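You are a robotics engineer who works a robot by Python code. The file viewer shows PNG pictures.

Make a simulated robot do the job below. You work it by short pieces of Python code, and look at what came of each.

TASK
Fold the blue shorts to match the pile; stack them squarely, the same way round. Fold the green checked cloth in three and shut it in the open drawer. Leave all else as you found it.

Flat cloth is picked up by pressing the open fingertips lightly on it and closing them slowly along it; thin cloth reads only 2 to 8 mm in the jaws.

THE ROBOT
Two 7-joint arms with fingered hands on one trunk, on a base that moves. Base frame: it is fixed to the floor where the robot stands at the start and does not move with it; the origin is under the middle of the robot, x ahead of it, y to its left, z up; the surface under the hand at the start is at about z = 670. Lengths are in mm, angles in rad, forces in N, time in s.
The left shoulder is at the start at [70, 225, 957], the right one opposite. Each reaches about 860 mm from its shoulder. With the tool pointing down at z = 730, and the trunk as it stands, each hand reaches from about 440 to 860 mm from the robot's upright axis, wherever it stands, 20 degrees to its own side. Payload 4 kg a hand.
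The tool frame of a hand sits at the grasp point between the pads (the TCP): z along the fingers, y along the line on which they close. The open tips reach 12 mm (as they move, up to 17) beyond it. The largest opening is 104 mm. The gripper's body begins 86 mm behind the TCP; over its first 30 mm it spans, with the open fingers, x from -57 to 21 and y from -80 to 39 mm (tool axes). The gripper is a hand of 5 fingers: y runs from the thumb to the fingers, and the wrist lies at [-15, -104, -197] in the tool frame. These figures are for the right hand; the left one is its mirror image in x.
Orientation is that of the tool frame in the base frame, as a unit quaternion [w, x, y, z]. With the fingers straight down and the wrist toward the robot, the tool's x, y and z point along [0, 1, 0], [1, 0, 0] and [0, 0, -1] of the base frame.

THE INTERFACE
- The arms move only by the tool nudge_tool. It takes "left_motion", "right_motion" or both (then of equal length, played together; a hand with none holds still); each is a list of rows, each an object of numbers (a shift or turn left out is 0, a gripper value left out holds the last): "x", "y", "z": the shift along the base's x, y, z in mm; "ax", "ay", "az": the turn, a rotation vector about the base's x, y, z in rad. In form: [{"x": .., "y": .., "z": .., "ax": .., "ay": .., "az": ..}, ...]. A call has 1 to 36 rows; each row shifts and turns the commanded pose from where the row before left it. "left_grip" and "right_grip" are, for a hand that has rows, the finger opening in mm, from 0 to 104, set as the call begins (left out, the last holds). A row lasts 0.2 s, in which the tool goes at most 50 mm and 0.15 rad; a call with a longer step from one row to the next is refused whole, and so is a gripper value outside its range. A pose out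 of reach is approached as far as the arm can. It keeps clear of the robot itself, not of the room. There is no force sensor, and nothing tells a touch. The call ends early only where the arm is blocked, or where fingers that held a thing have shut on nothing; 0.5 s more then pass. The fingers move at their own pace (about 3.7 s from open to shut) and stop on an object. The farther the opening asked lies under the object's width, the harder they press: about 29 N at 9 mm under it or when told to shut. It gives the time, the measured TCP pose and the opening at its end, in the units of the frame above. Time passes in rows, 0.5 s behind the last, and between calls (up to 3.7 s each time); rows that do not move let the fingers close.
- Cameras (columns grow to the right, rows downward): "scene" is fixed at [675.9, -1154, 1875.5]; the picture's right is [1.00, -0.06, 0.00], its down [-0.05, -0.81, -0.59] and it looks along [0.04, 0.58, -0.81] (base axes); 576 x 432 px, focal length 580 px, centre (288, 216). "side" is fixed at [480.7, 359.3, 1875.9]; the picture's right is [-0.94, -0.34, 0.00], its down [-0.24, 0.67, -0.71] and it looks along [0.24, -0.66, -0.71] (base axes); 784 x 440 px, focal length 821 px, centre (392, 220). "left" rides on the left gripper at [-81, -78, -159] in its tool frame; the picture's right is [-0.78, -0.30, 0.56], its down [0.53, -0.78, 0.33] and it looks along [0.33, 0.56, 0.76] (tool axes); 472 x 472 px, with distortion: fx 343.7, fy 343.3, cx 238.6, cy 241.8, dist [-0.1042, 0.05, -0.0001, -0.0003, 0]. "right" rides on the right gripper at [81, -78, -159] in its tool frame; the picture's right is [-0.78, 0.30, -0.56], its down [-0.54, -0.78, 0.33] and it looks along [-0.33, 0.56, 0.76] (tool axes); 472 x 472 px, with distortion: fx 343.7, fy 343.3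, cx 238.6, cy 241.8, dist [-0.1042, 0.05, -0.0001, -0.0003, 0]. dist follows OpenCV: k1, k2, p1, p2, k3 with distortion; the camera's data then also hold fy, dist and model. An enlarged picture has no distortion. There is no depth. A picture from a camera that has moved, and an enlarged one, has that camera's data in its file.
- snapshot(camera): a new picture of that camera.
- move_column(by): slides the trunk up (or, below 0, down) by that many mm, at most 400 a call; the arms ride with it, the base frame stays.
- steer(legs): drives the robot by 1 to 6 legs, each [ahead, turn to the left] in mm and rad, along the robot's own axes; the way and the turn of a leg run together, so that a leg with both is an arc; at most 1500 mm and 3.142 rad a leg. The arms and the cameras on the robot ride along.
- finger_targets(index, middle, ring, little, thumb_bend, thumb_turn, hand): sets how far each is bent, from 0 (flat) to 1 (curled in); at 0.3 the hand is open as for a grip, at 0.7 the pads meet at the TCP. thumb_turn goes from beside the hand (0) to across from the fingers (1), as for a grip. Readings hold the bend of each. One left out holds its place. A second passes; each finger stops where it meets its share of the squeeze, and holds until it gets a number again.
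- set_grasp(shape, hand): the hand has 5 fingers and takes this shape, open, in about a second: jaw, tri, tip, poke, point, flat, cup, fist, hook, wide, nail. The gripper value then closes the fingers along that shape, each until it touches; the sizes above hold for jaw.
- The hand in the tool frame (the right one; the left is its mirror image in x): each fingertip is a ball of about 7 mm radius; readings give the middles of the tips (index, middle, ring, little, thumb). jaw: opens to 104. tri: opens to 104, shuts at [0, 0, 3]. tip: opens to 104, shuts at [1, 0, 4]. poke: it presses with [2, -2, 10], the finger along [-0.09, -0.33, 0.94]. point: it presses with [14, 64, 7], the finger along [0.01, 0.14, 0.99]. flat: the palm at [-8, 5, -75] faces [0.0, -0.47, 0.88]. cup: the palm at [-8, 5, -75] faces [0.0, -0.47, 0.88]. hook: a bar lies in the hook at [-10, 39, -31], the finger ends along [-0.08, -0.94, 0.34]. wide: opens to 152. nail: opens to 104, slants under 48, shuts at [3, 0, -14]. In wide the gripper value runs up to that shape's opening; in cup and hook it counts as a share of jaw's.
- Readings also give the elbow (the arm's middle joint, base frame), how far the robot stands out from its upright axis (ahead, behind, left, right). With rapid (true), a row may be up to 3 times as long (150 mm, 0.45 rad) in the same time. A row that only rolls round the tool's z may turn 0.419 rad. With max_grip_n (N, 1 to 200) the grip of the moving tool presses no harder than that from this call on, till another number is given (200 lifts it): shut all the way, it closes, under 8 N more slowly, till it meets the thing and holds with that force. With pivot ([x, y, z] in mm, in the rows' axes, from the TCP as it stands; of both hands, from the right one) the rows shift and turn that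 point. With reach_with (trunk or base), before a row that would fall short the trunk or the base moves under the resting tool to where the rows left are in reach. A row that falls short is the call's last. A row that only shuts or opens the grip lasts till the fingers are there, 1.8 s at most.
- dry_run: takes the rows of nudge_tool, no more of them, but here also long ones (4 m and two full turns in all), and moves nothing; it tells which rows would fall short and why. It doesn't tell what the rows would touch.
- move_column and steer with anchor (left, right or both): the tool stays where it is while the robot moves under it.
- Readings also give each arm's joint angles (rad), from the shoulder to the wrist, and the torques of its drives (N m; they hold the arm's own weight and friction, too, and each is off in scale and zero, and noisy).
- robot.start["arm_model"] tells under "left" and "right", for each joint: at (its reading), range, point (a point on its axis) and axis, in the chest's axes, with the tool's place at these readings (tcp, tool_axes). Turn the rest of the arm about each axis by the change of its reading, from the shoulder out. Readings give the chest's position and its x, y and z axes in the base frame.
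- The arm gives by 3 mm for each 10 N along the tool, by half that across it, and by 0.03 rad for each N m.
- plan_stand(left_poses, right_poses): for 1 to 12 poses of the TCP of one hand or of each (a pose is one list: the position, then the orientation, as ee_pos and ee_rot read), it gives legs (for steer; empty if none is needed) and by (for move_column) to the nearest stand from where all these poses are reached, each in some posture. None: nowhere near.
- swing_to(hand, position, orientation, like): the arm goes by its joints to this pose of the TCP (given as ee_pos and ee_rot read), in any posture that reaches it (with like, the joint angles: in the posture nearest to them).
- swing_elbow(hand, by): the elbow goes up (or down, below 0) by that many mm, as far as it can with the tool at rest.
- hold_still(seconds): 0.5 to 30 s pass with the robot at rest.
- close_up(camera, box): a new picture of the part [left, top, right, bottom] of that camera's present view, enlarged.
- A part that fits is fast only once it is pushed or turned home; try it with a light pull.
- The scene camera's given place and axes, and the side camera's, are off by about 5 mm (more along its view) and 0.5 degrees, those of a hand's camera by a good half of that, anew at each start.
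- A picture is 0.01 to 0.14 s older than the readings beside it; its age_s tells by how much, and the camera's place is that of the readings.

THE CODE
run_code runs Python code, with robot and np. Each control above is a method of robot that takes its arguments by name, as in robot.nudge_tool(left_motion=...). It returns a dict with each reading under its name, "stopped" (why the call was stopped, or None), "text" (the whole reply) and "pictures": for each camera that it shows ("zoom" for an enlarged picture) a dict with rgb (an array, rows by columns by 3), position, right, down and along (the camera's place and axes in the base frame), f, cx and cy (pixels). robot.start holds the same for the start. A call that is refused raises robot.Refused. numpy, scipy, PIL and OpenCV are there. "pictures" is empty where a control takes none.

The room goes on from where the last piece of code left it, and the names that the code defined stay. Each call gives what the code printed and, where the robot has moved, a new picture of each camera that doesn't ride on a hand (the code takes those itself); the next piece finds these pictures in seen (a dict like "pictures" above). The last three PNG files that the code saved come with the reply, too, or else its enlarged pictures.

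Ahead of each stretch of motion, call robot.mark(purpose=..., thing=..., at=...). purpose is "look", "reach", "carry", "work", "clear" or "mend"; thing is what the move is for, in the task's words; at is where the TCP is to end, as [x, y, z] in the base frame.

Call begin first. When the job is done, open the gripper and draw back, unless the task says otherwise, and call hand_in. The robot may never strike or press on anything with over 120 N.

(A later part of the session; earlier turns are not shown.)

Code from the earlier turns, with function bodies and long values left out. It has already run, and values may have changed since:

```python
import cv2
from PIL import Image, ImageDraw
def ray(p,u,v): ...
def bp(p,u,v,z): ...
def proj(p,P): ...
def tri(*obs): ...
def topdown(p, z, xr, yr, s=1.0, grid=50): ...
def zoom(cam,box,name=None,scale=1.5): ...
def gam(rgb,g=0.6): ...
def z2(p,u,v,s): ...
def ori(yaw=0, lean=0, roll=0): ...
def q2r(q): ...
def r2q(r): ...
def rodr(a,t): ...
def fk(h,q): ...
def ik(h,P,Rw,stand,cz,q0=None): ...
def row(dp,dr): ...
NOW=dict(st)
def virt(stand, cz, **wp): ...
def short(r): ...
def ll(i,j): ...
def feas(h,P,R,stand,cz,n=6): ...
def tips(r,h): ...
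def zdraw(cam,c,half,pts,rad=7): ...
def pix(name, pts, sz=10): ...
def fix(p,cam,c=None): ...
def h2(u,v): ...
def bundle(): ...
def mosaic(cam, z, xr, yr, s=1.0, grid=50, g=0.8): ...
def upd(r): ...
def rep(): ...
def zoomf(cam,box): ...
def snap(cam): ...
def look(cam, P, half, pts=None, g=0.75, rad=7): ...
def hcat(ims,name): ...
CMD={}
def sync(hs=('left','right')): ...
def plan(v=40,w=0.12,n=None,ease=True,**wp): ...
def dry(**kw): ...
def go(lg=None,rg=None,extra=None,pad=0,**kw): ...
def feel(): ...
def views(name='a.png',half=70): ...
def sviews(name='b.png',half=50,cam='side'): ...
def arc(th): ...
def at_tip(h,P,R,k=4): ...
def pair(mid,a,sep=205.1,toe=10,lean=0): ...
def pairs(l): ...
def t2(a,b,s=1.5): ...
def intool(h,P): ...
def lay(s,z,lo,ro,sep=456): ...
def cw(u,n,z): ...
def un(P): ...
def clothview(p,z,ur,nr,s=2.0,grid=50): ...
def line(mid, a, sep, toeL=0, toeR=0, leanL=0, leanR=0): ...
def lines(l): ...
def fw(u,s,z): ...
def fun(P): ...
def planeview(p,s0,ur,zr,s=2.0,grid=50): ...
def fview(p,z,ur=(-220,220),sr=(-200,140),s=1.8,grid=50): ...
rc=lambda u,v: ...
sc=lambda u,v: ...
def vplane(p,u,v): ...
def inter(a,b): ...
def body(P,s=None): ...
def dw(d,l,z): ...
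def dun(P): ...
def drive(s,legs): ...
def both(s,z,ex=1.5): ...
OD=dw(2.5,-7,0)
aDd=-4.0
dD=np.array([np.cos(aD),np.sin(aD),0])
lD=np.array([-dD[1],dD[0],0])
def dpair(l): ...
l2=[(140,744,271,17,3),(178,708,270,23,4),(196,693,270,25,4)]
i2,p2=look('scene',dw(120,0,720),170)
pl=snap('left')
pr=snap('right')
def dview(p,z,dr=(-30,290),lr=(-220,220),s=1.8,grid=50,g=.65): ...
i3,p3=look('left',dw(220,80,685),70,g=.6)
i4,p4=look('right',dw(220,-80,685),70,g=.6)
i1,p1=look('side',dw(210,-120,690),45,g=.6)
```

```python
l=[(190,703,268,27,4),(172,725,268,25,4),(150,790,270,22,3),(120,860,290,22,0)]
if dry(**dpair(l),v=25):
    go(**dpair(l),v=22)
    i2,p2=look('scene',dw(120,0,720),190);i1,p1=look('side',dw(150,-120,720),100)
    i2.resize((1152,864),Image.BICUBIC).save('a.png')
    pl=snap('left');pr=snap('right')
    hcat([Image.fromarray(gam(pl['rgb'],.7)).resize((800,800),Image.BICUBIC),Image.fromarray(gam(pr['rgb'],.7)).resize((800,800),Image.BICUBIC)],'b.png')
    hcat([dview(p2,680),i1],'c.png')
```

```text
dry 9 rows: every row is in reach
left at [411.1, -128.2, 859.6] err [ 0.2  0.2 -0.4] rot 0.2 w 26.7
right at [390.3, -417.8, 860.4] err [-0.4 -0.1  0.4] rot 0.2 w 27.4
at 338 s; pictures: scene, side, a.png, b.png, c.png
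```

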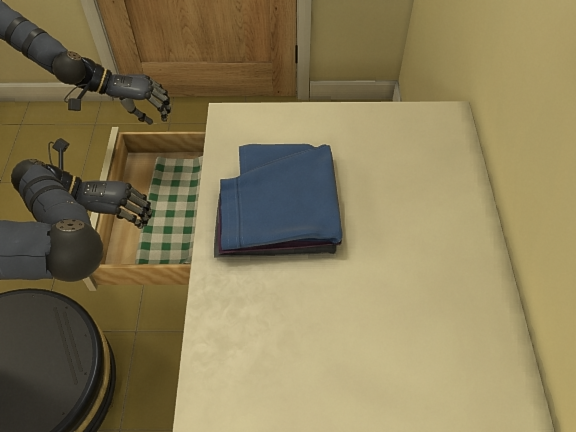

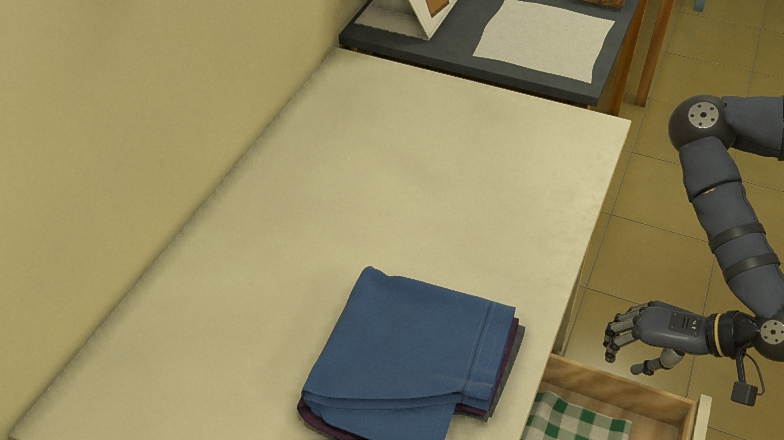

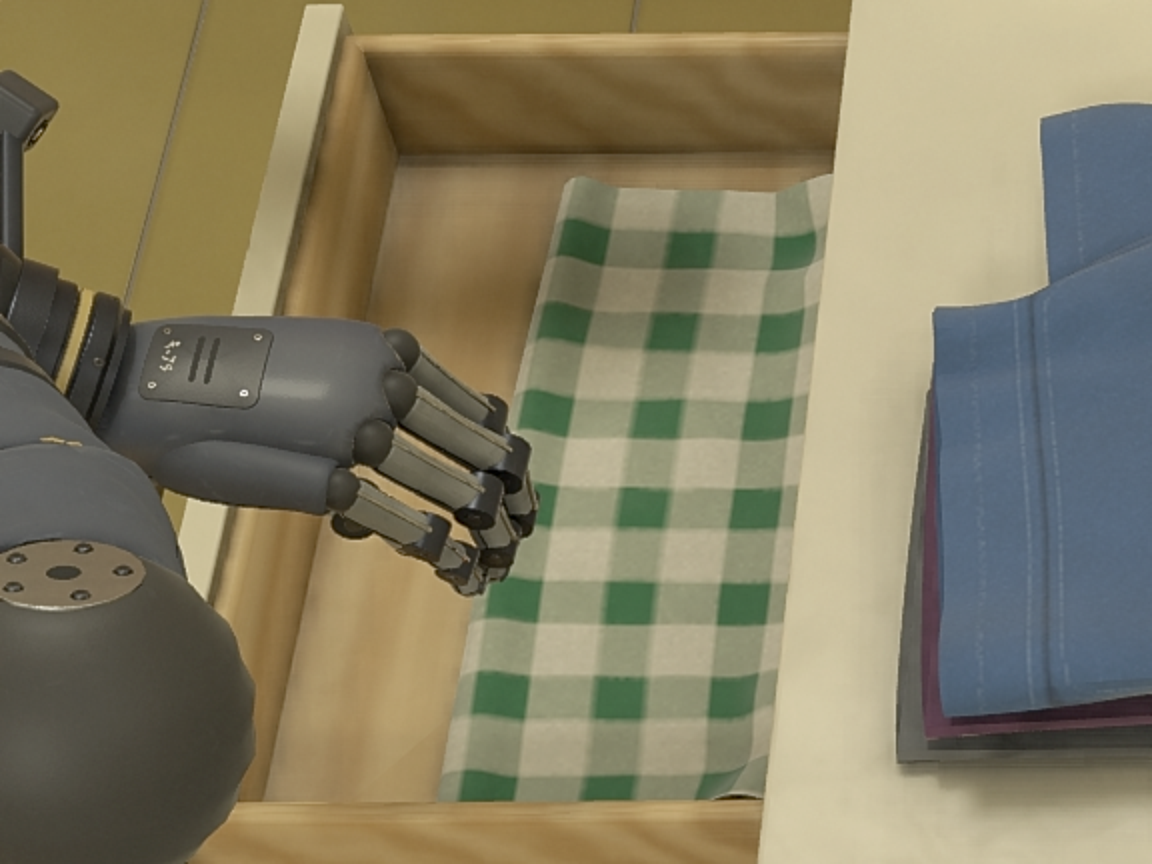

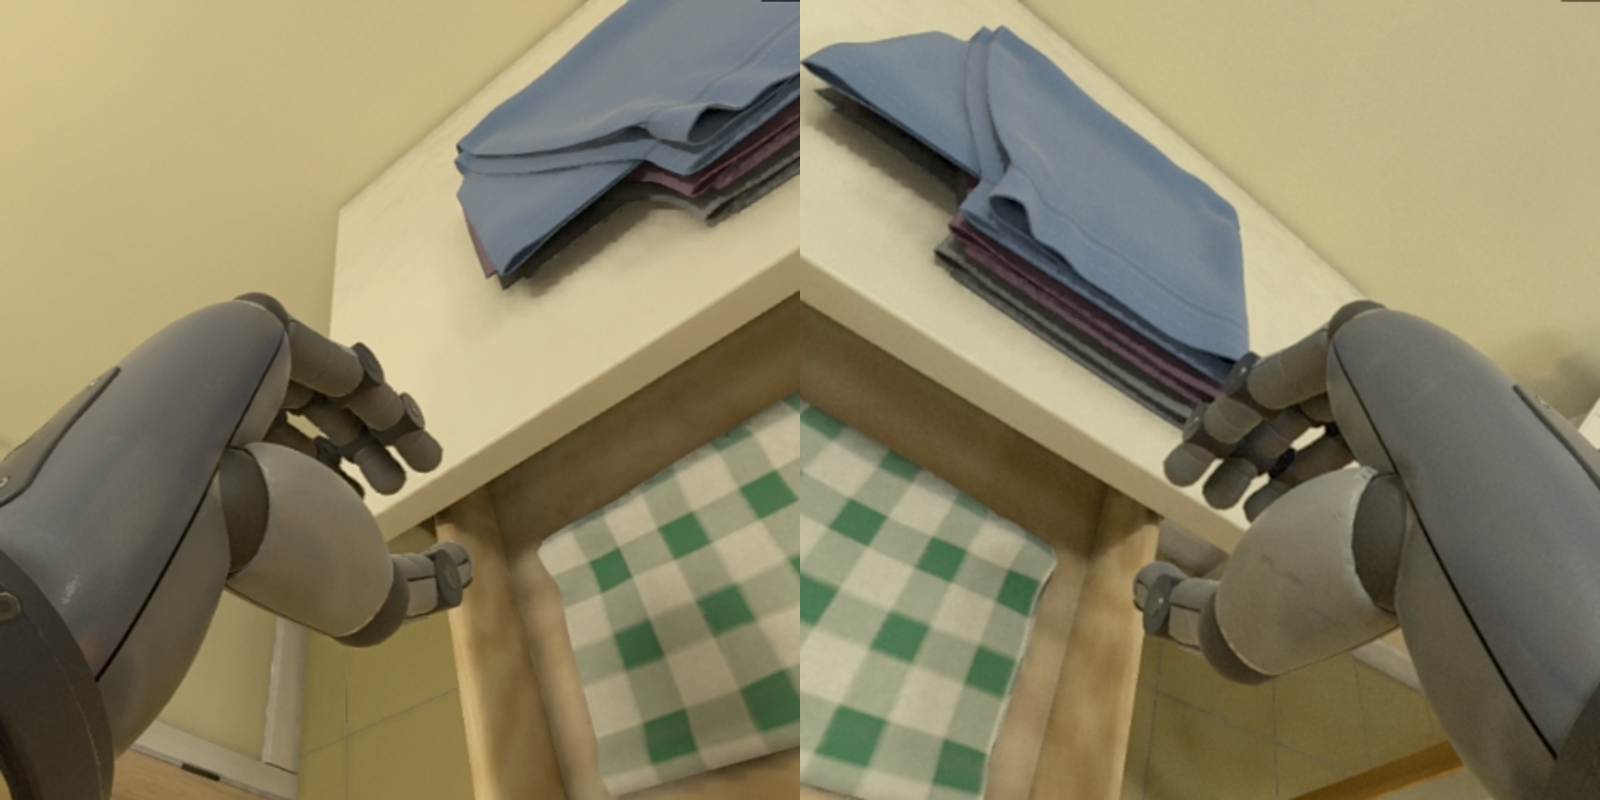

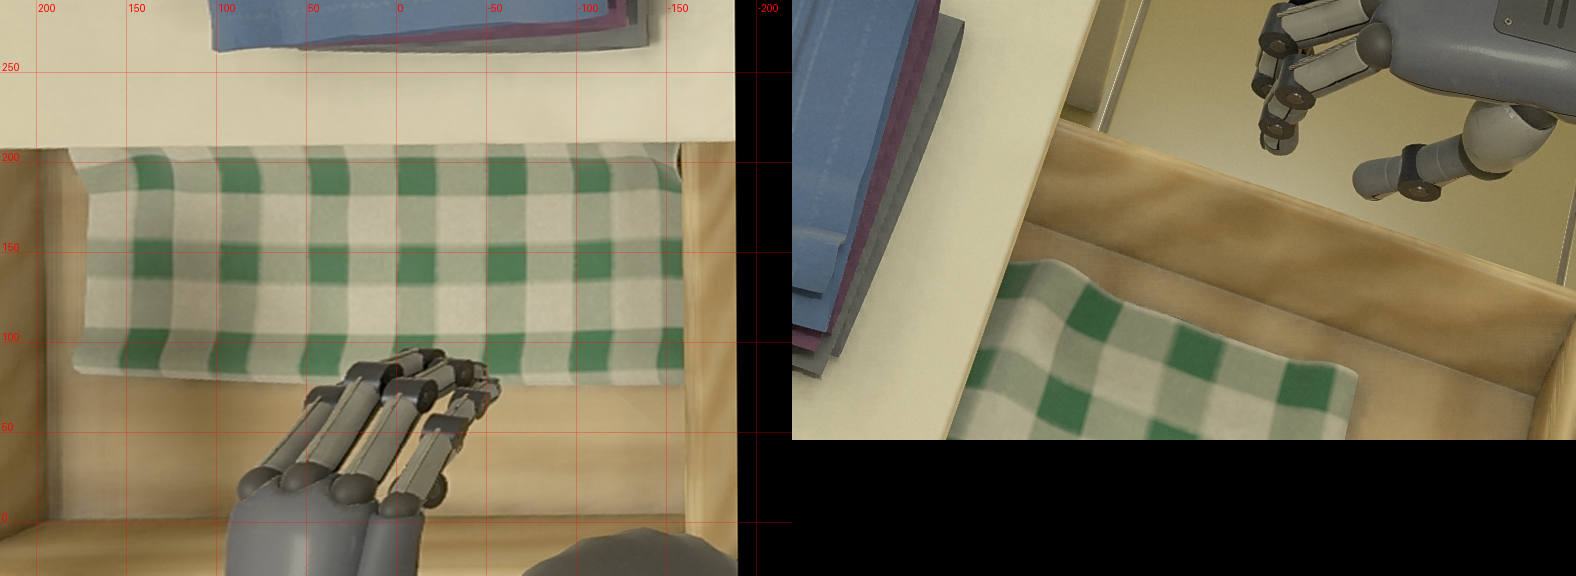

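```python
i1,p1=look('side',dw(200,-150,690),40,g=.65);i4,p4=look('right',dw(200,-150,690),55,g=.6);i3,p3=look('left',dw(200,150,690),55,g=.6);i2,p2=look('scene',dw(190,160,690),60,g=.65)
print(i1.size,i2.size)
hcat([i1.resize((1176,660),Image.BICUBIC),i4.resize((708,708),Image.BICUBIC)],'a.png')
hcat([i2.resize((864,648),Image.BICUBIC),i3.resize((708,708),Image.BICUBIC)],'b.png')
```

```text
(784, 440) (576, 432)
at 338 s; pictures: a.png, b.png
```

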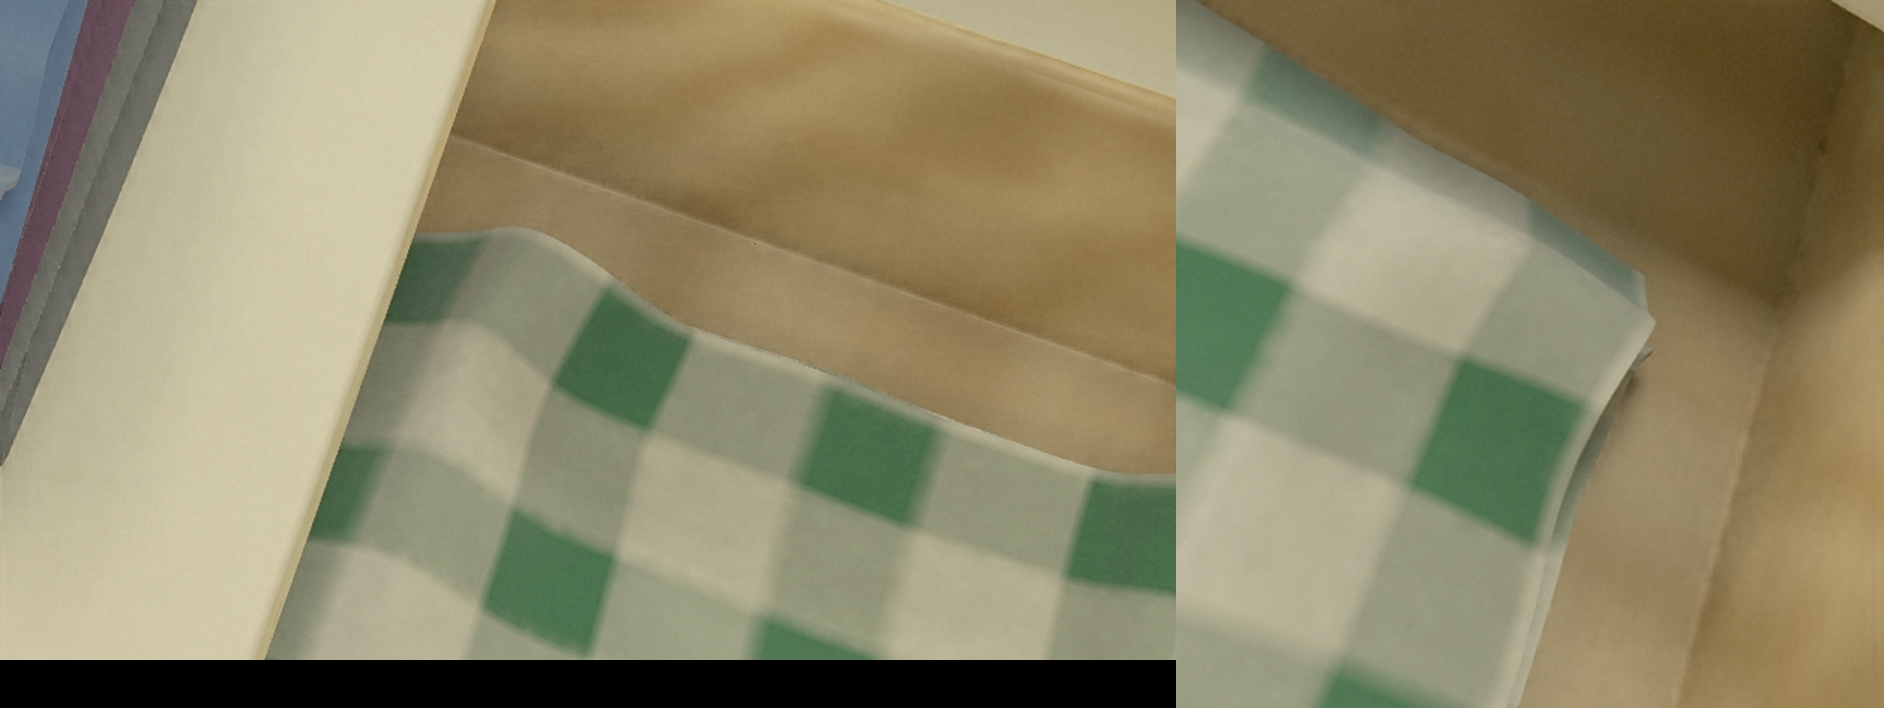

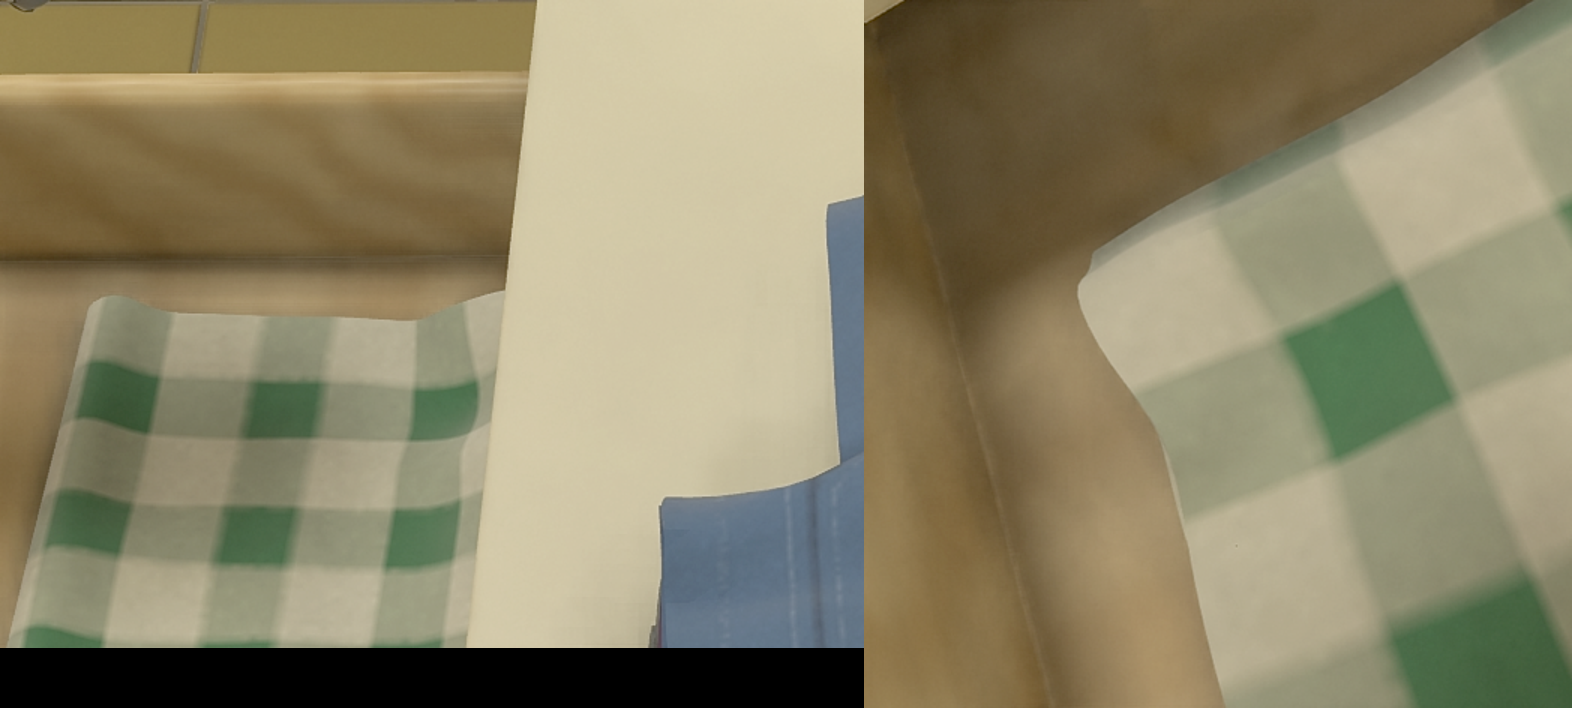

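```python
RP=ori(aDd,45)
wl=[(dw(10,85,860),ori(aDd,30)),(dw(-85,25,800),ori(aDd,40)),(dw(-105,-5,740),RP),(dw(-100,-12,692),RP)]
wr=[(dw(110,-215,890),ori(aDd,20)),(dw(100,-280,905),ori(aDd+4,17)),(dw(95,-320,910),ori(aDd+7,15)),(dw(92,-340,910),ori(aDd+8,15))]
ok=dry(left=wl+[(dw(50,-12,692),RP),(dw(200,-12,692),RP)],right=wr+[wr[-1]]*2,v=35)
if ok:
    robot.mark(purpose='reach',thing='drawer',at=[float(v) for v in wl[-1][0]])
    go(lg=0,left=wl,right=wr,v=32)
    rep();print([dun(t) for t in tips(NOW,'left')])
    i2,p2=look('scene',dw(-30,0,720),120);i1,p1=look('side',dw(150,-220,720),100)
    hcat([i2.resize((1013,760),Image.BICUBIC),i1],'a.png')
    pl=snap('left');pr=snap('right')
    hcat([Image.fromarray(gam(pl['rgb'],.7)).resize((800,800),Image.BICUBIC),Image.fromarray(gam(pr['rgb'],.7)).resize((800,800),Image.BICUBIC)],'b.png')
```

```text
dry 21 rows: right hand would fall short: row 8, 9, 10, 11, 12 (row 8: joint 4 at its end (1 is at the shoulder); short by 5.0 mm and 0.0 rad; the last pose is in reach with the trunk moved by 100.0 mm; with reach_with the robot looks for a pl
at 338 s; pictures: scene, side
```

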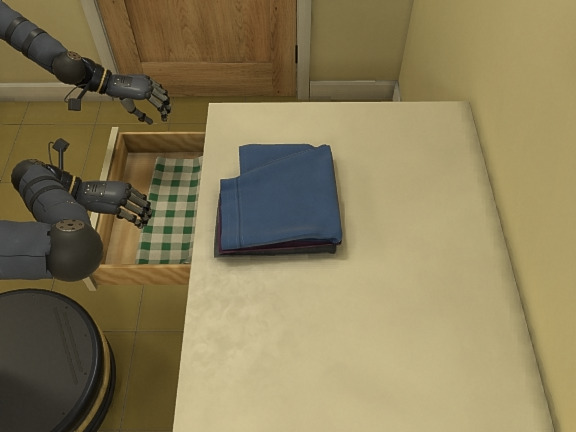

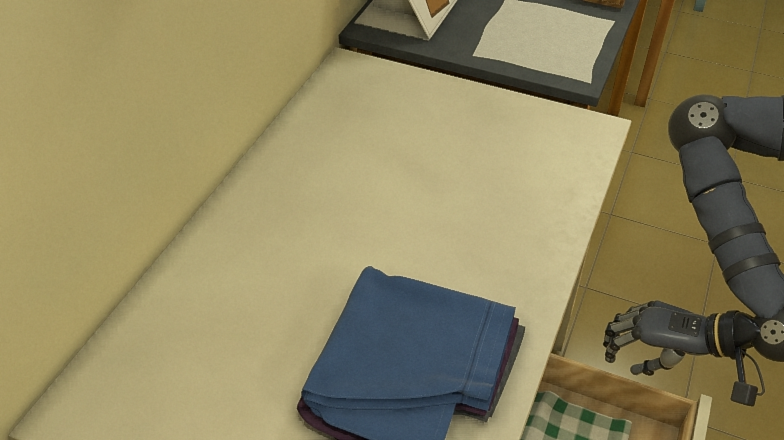

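```python
wr=[(dw(115,-215,858),ori(aDd,20)),(dw(110,-280,850),ori(aDd+4,17)),(dw(108,-315,845),ori(aDd+7,15)),(dw(106,-330,842),ori(aDd+8,15))]
ok=dry(left=wl+[(dw(50,-12,692),RP),(dw(200,-12,692),RP)],right=wr+[wr[-1]]*2,v=35)
if ok:
    robot.mark(purpose='reach',thing='drawer',at=[float(v) for v in wl[-1][0]])
    go(lg=0,left=wl,right=wr,v=32)
    rep();print([dun(t) for t in tips(NOW,'left')])
    i2,p2=look('scene',dw(-30,0,720),120);i1,p1=look('side',dw(150,-220,720),100)
    hcat([i2.resize((1013,760),Image.BICUBIC),i1],'a.png')
    pl=snap('left');pr=snap('right')
    hcat([Image.fromarray(gam(pl['rgb'],.7)).resize((800,800),Image.BICUBIC),Image.fromarray(gam(pr['rgb'],.7)).resize((800,800),Image.BICUBIC)],'b.png')
```

```text
dry 21 rows: every row is in reach
left at [180.6, -269.8, 691.9] err [ 0.1 -0.2 -0.1] rot 0.3 w 0.0
right at [363.5, -601.5, 842.4] err [-0.3 -0.3  0.4] rot 0.4 w 27.4
t 341.7 base [-108.2, -500.4, 0.393] chest [-106.1, -501.2, 1185.0]
left [180.6, -269.8, 691.9] [0.281, 0.677, 0.629, 0.26] w 0.0 q [0.351, 0.81, -1.733, 1.759, -1.492, -1.065, 2.225] elbow [-141.0, -28.0, 957.0]
right [363.5, -601.5, 842.4] [0.092, 0.677, 0.724, 0.095] w 27.4 q [1.325, 1.138, -2.176, 2.463, -0.052, -1.536, 2.039] elbow [292.0, -896.0, 1136.0]
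[array([-93.8, -19.5, 691.8]), array([-95.1,  -1.2, 691.8]), array([-96.1,  16.3, 694.2]), array([-103.9,   30. ,  704.3]), array([-102.1,  -11.5,  687.3])]
at 342 s; pictures: scene, side, a.png, b.png
```

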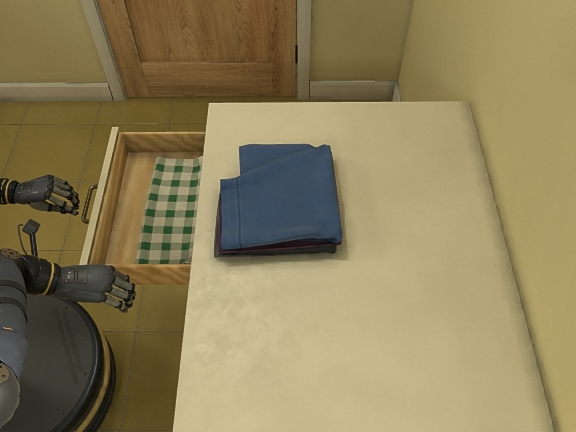

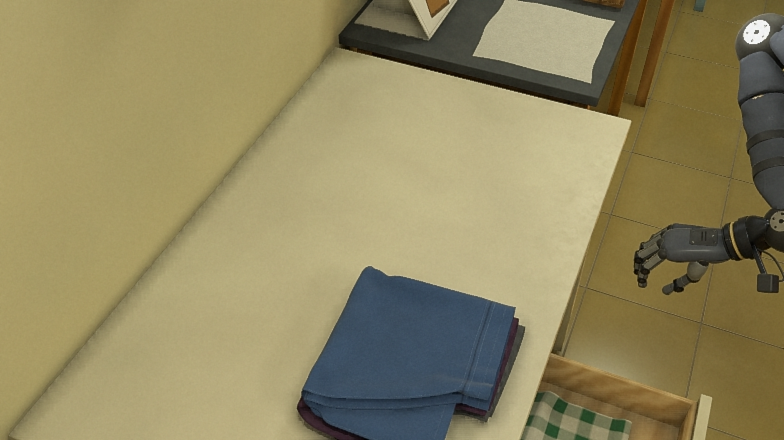

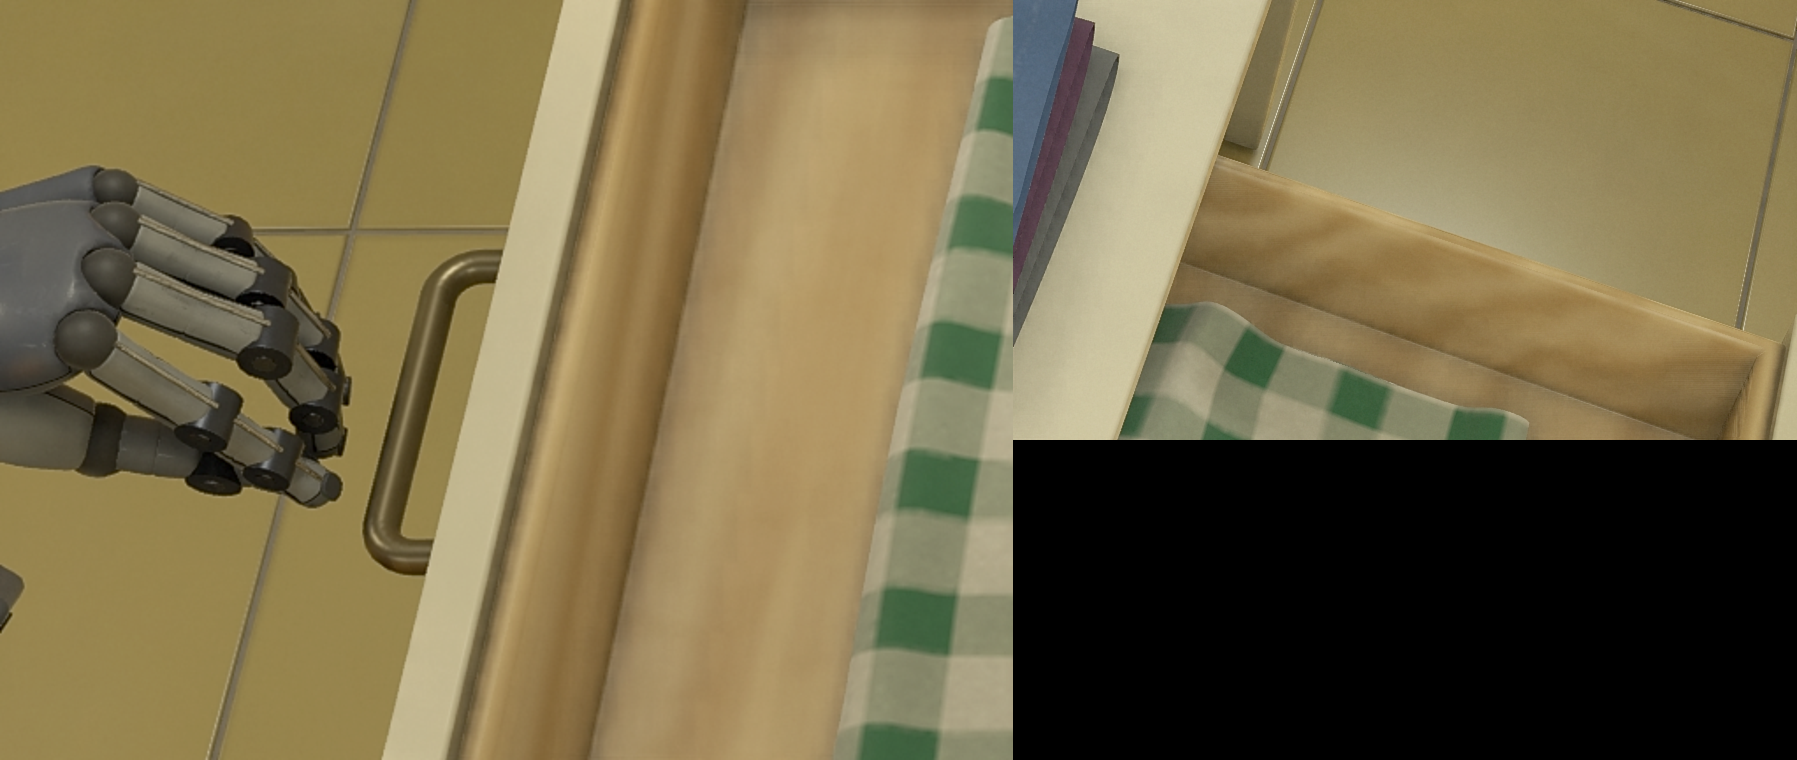

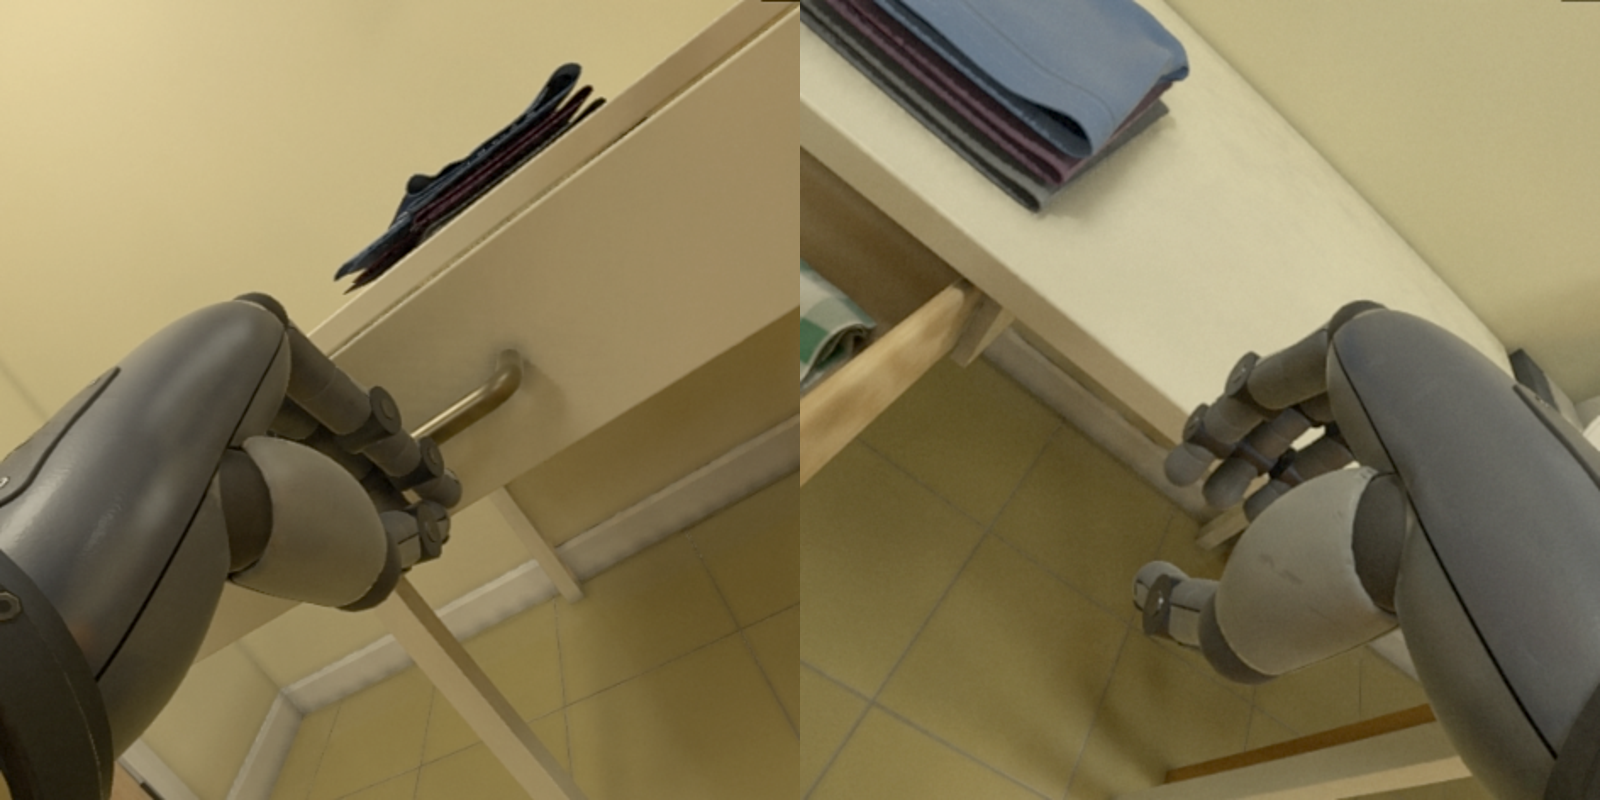

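```python
k=472/800;k2=576/1013
H_=tri((p2,387*k2,548*k2),(pl,497*k,391*k));print('handle bend',H_,dun(H_[0]))
def onl(p,u,v,l):
    o,d=ray(p,u,v);t=(l-(o-OD)@lD)/(d@lD);return dun(o+t*d)
def ond(p,u,v,dd):
    o,d=ray(p,u,v);t=(dd-(o-OD)@dD)/(d@dD);return dun(o+t*d)
print('handle foot on panel',ond(pl,510*k,362*k,-28))
i4,p4=look('right',dw(240,-215,710),60,g=.6);i4=i4.resize((944,944),Image.BICUBIC)
i5,p5=look('right',dw(200,-170,690),45,g=.6)
hcat([i4,i5.resize((944,944),Image.BICUBIC)],'a.png')
```

```text
handle bend (array([ 217.6, -311.9,  703.2]), [1.2, 1.2]) [-60.  -51.6 703.2]
handle foot on panel [-28.  -58.1 702.7]
at 342 s; pictures: a.png
```

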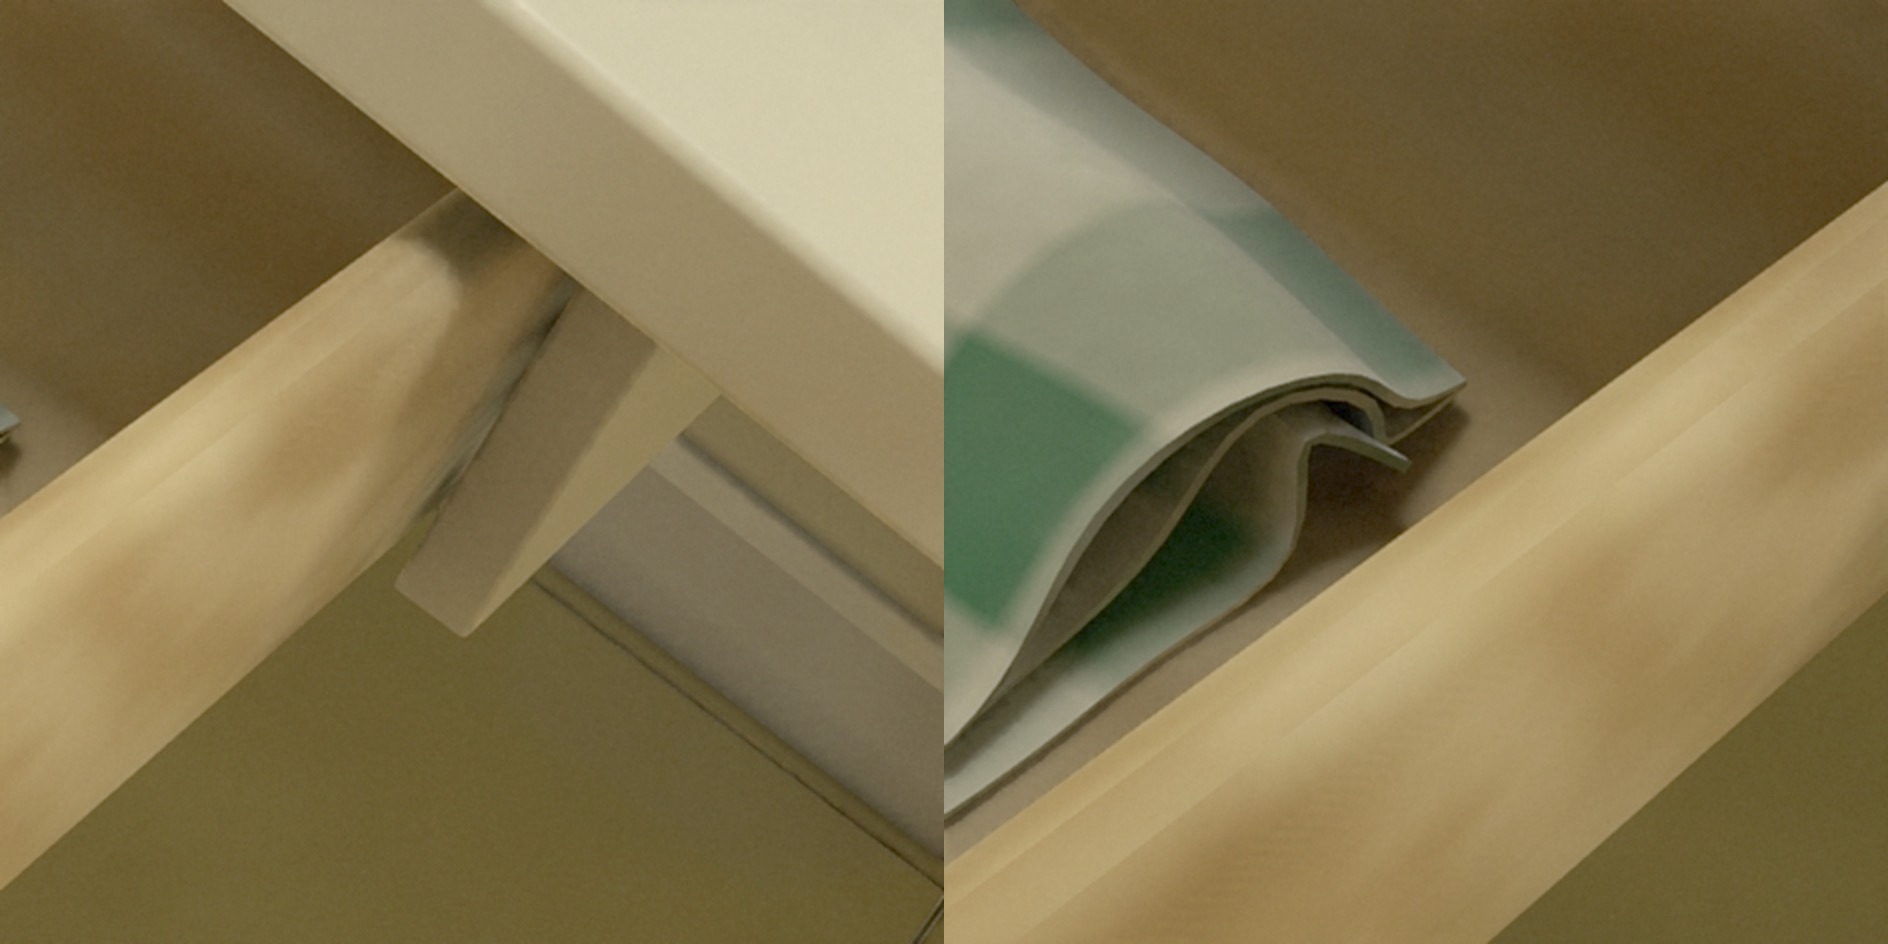

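```python
for z in (655,660,665): print(z,dun(bp(p4,396/2,586/2,z)),dun(bp(p4,465/2,636/2,z)))
for l in (-206,-209,-212): print(l,onl(p4,396/2,586/2,l),onl(p4,572/2,290/2,l))
te=dun(bp(p4,700/2,165/2,781));print('table top edge',te,'lower edge',ond(p4,560/2,268/2,te[0]))
print('rim',dun(bp(p4,200/2,372/2,741)),'box bottom', onl(p4,200/2,712/2,-206))
```

```text
655 [ 266.6 -207.4  655. ] [ 267.  -218.8  655. ]
660 [ 262.2 -208.3  660. ] [ 262.5 -219.5  660. ]
665 [ 257.7 -209.3  665. ] [ 258.  -220.3  665. ]
-206 [ 273.1 -206.   647.7] [ 269.  -206.   717.6]
-209 [ 259.1 -209.   663.5] [ 255.1 -209.   730.1]
-212 [ 245.  -212.   679.3] [ 241.2 -212.   742.5]
table top edge [ 226.  -219.5  781. ] lower edge [ 226.  -213.   757.5]
rim [ 197. -195.  741.] box bottom [ 218.  -206.   669.1]
at 342 s; pictures: none, as the robot has not moved
```

```python
robot.mark(purpose='work',thing='drawer',at=[float(v) for v in dw(195,-12,690)])
go(left=[(dw(-82,-12,690),RP)],n=2,ease=False) if False else None
rows=[row(dD*s+[0,0,dz],[0,0,0]) for s,dz in zip([9,9,8,12,18,23,25,25,25,25,25,22,18,13,8,4],[-1,-1]+[0]*14)]
r=upd(robot.nudge_tool(left_motion=rows));print(r['stopped'])
CMD['left']=(CMD['left'][0]+dD*269+[0,0,-2],CMD['left'][1])
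print(dun(NOW['left_ee_pos']),dun(CMD['left'][0]),[dun(t) for t in tips(NOW,'left')])
i2,p2=look('scene',dw(180,0,720),130);i1,p1=look('side',dw(220,-180,720),60)
hcat([i2.resize((1013,760),Image.BICUBIC),i1],'a.png')
i4,p4=look('right',dw(240,-215,710),70,g=.6);pl=snap('left')
hcat([Image.fromarray(gam(pl['rgb'],.7)).resize((800,800),Image.BICUBIC),i4.resize((800,800),Image.BICUBIC)],'b.png')
```

```text
None
[166.6 -10.6 690.5] [169. -12. 690.] [array([172. , -17.7, 690.6]), array([166.8,   1. , 688.6]), array([170. ,  17.9, 692.8]), array([162.1,  31.5, 702.8]), array([163.3, -10.6, 685. ])]
at 345 s; pictures: scene, side, a.png, b.png
```

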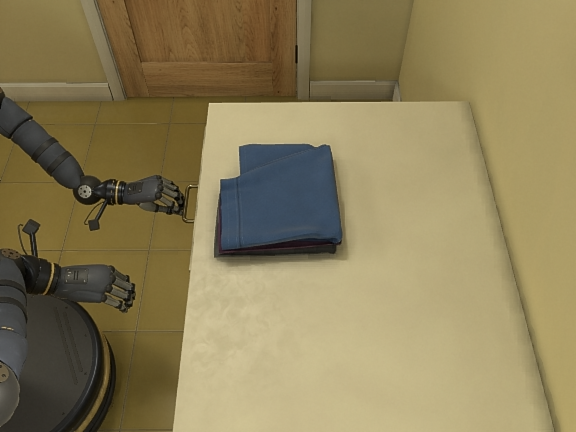

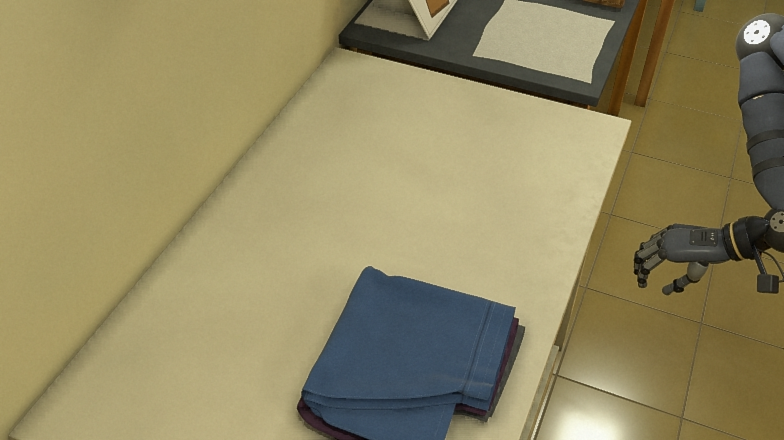

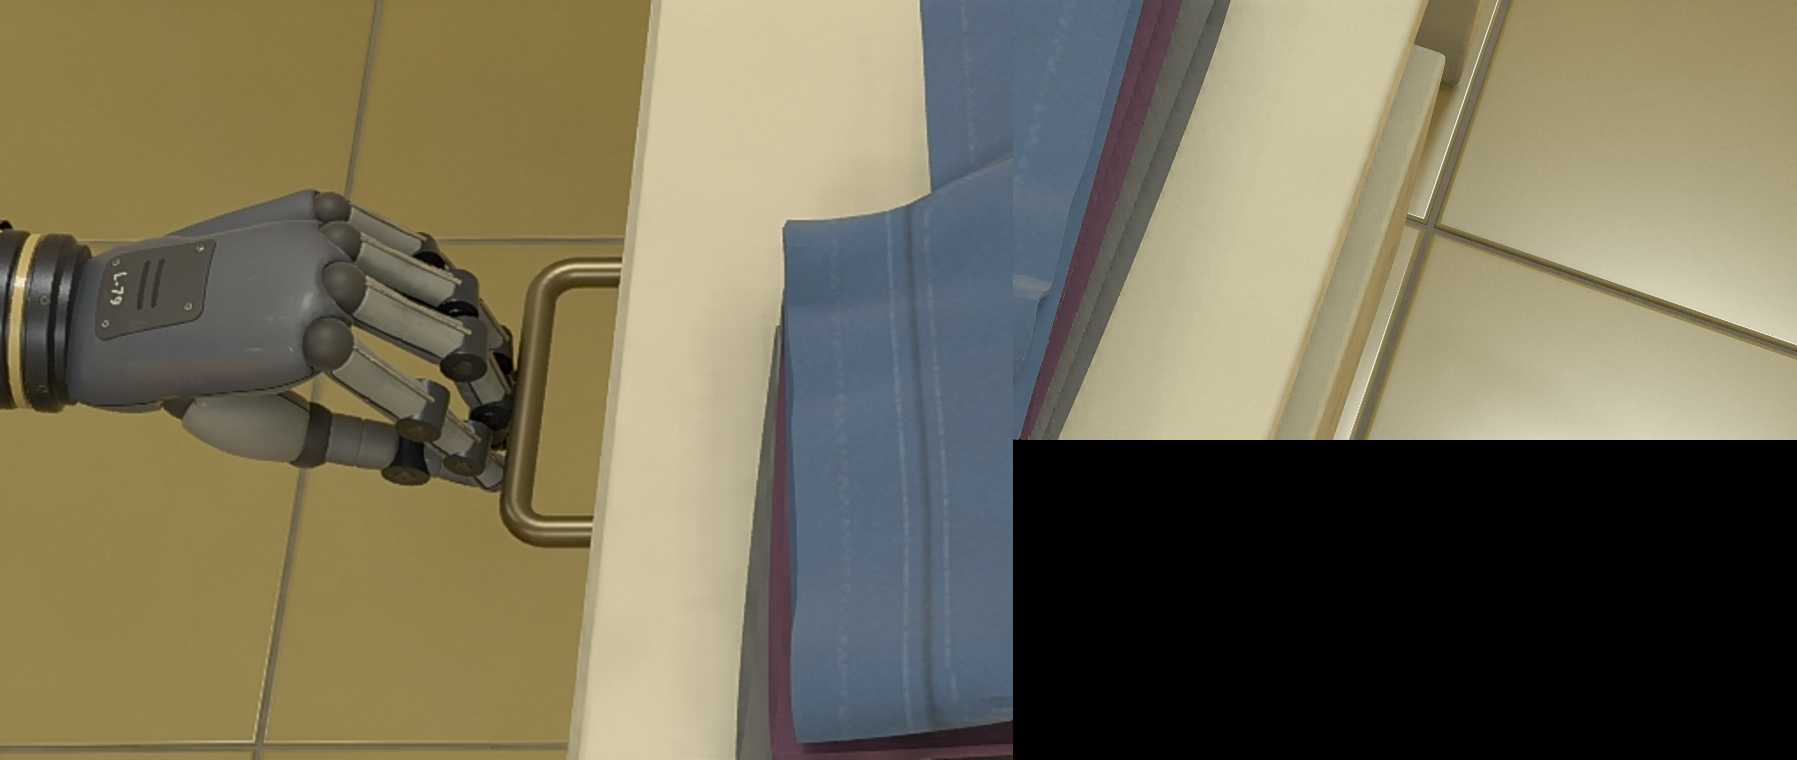

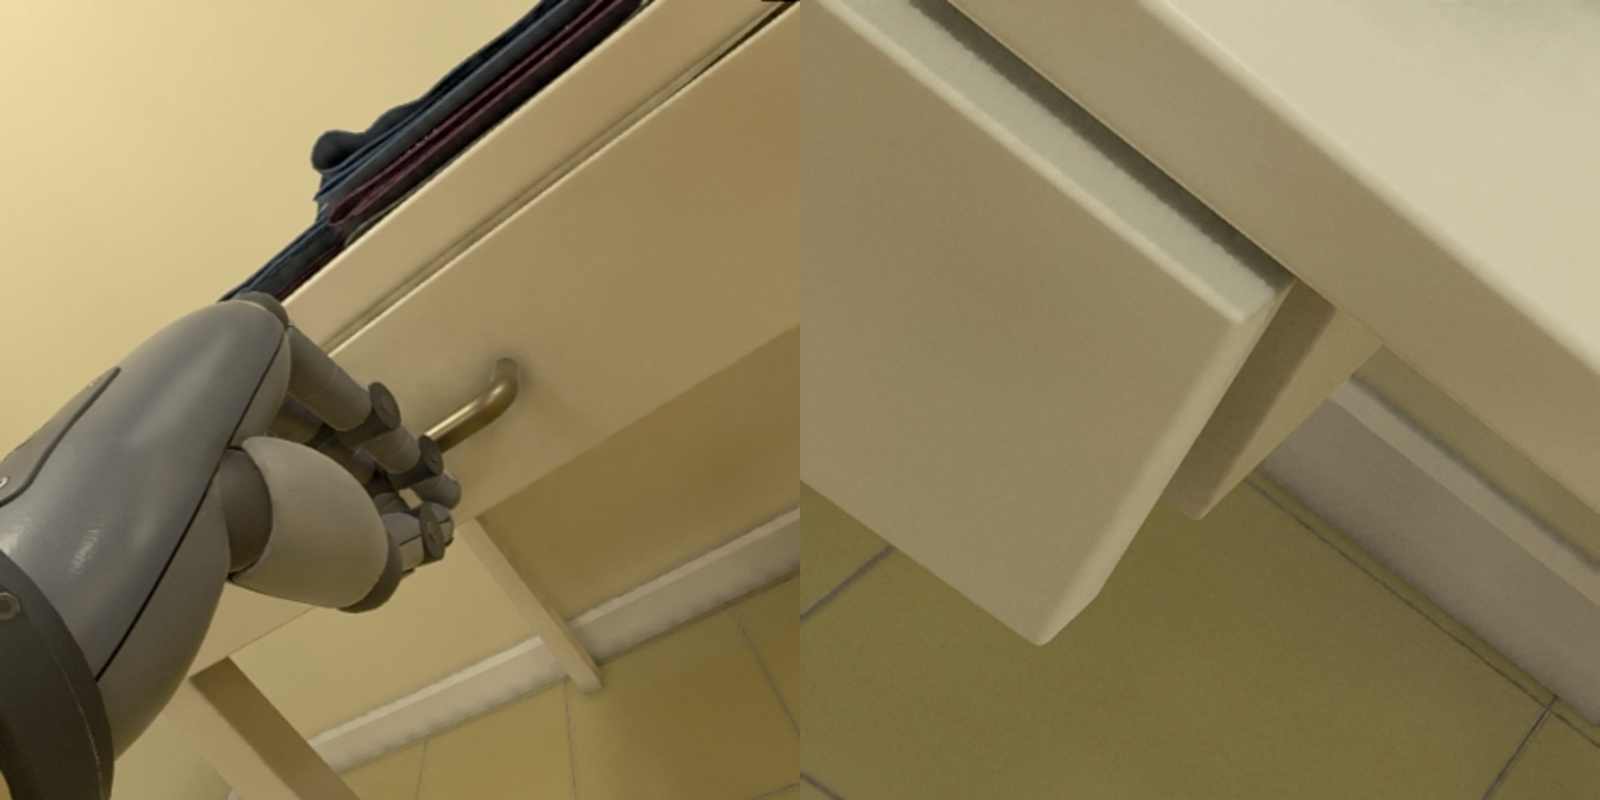

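```python
k=472/800
a_=dun(bp(p4,297*k,598*k,660));b_=dun(bp(p4,400*k,520*k,660));print(a_,b_,dun(bp(p4,243*k,645*k,660)))
gap=b_[0]-a_[0];print('gap',gap)
step=float(min(gap+3,36))
go(left=[(CMD['left'][0]+dD*step,RP)],n=6,ease=True)
print(dun(NOW['left_ee_pos']),dun(CMD['left'][0]),[dun(t) for t in tips(NOW,'left')],NOW['left_joint torques'])
i4,p4=look('right',dw(240,-215,710),70,g=.6);pl=snap('left')
hcat([Image.fromarray(gam(pl['rgb'],.7)).resize((800,800),Image.BICUBIC),i4.resize((800,800),Image.BICUBIC)],'b.png')
```

```text
[ 233.2 -217.6  660. ] [ 263.1 -219.8  660. ] [ 217.8 -217.2  660. ]
gap 29.900000000000034
left at [472.7, -288.4, 692.8] err [-9.   2.3  2.8] rot 0.9 w 0.0
[192.8 -10.3 692.8] [201.9 -12.  690. ] [array([197.8, -17.4, 692.5]), array([187.9,   0. , 689.4]), array([192.2,  16.5, 693.5]), array([188. ,  31.7, 705.2]), array([189.1, -11.8, 686.6])] [14.03, -5.01, 7.97, 2.1, -0.33, -0.47, 0.09]
at 347 s; pictures: scene, side, b.png
```

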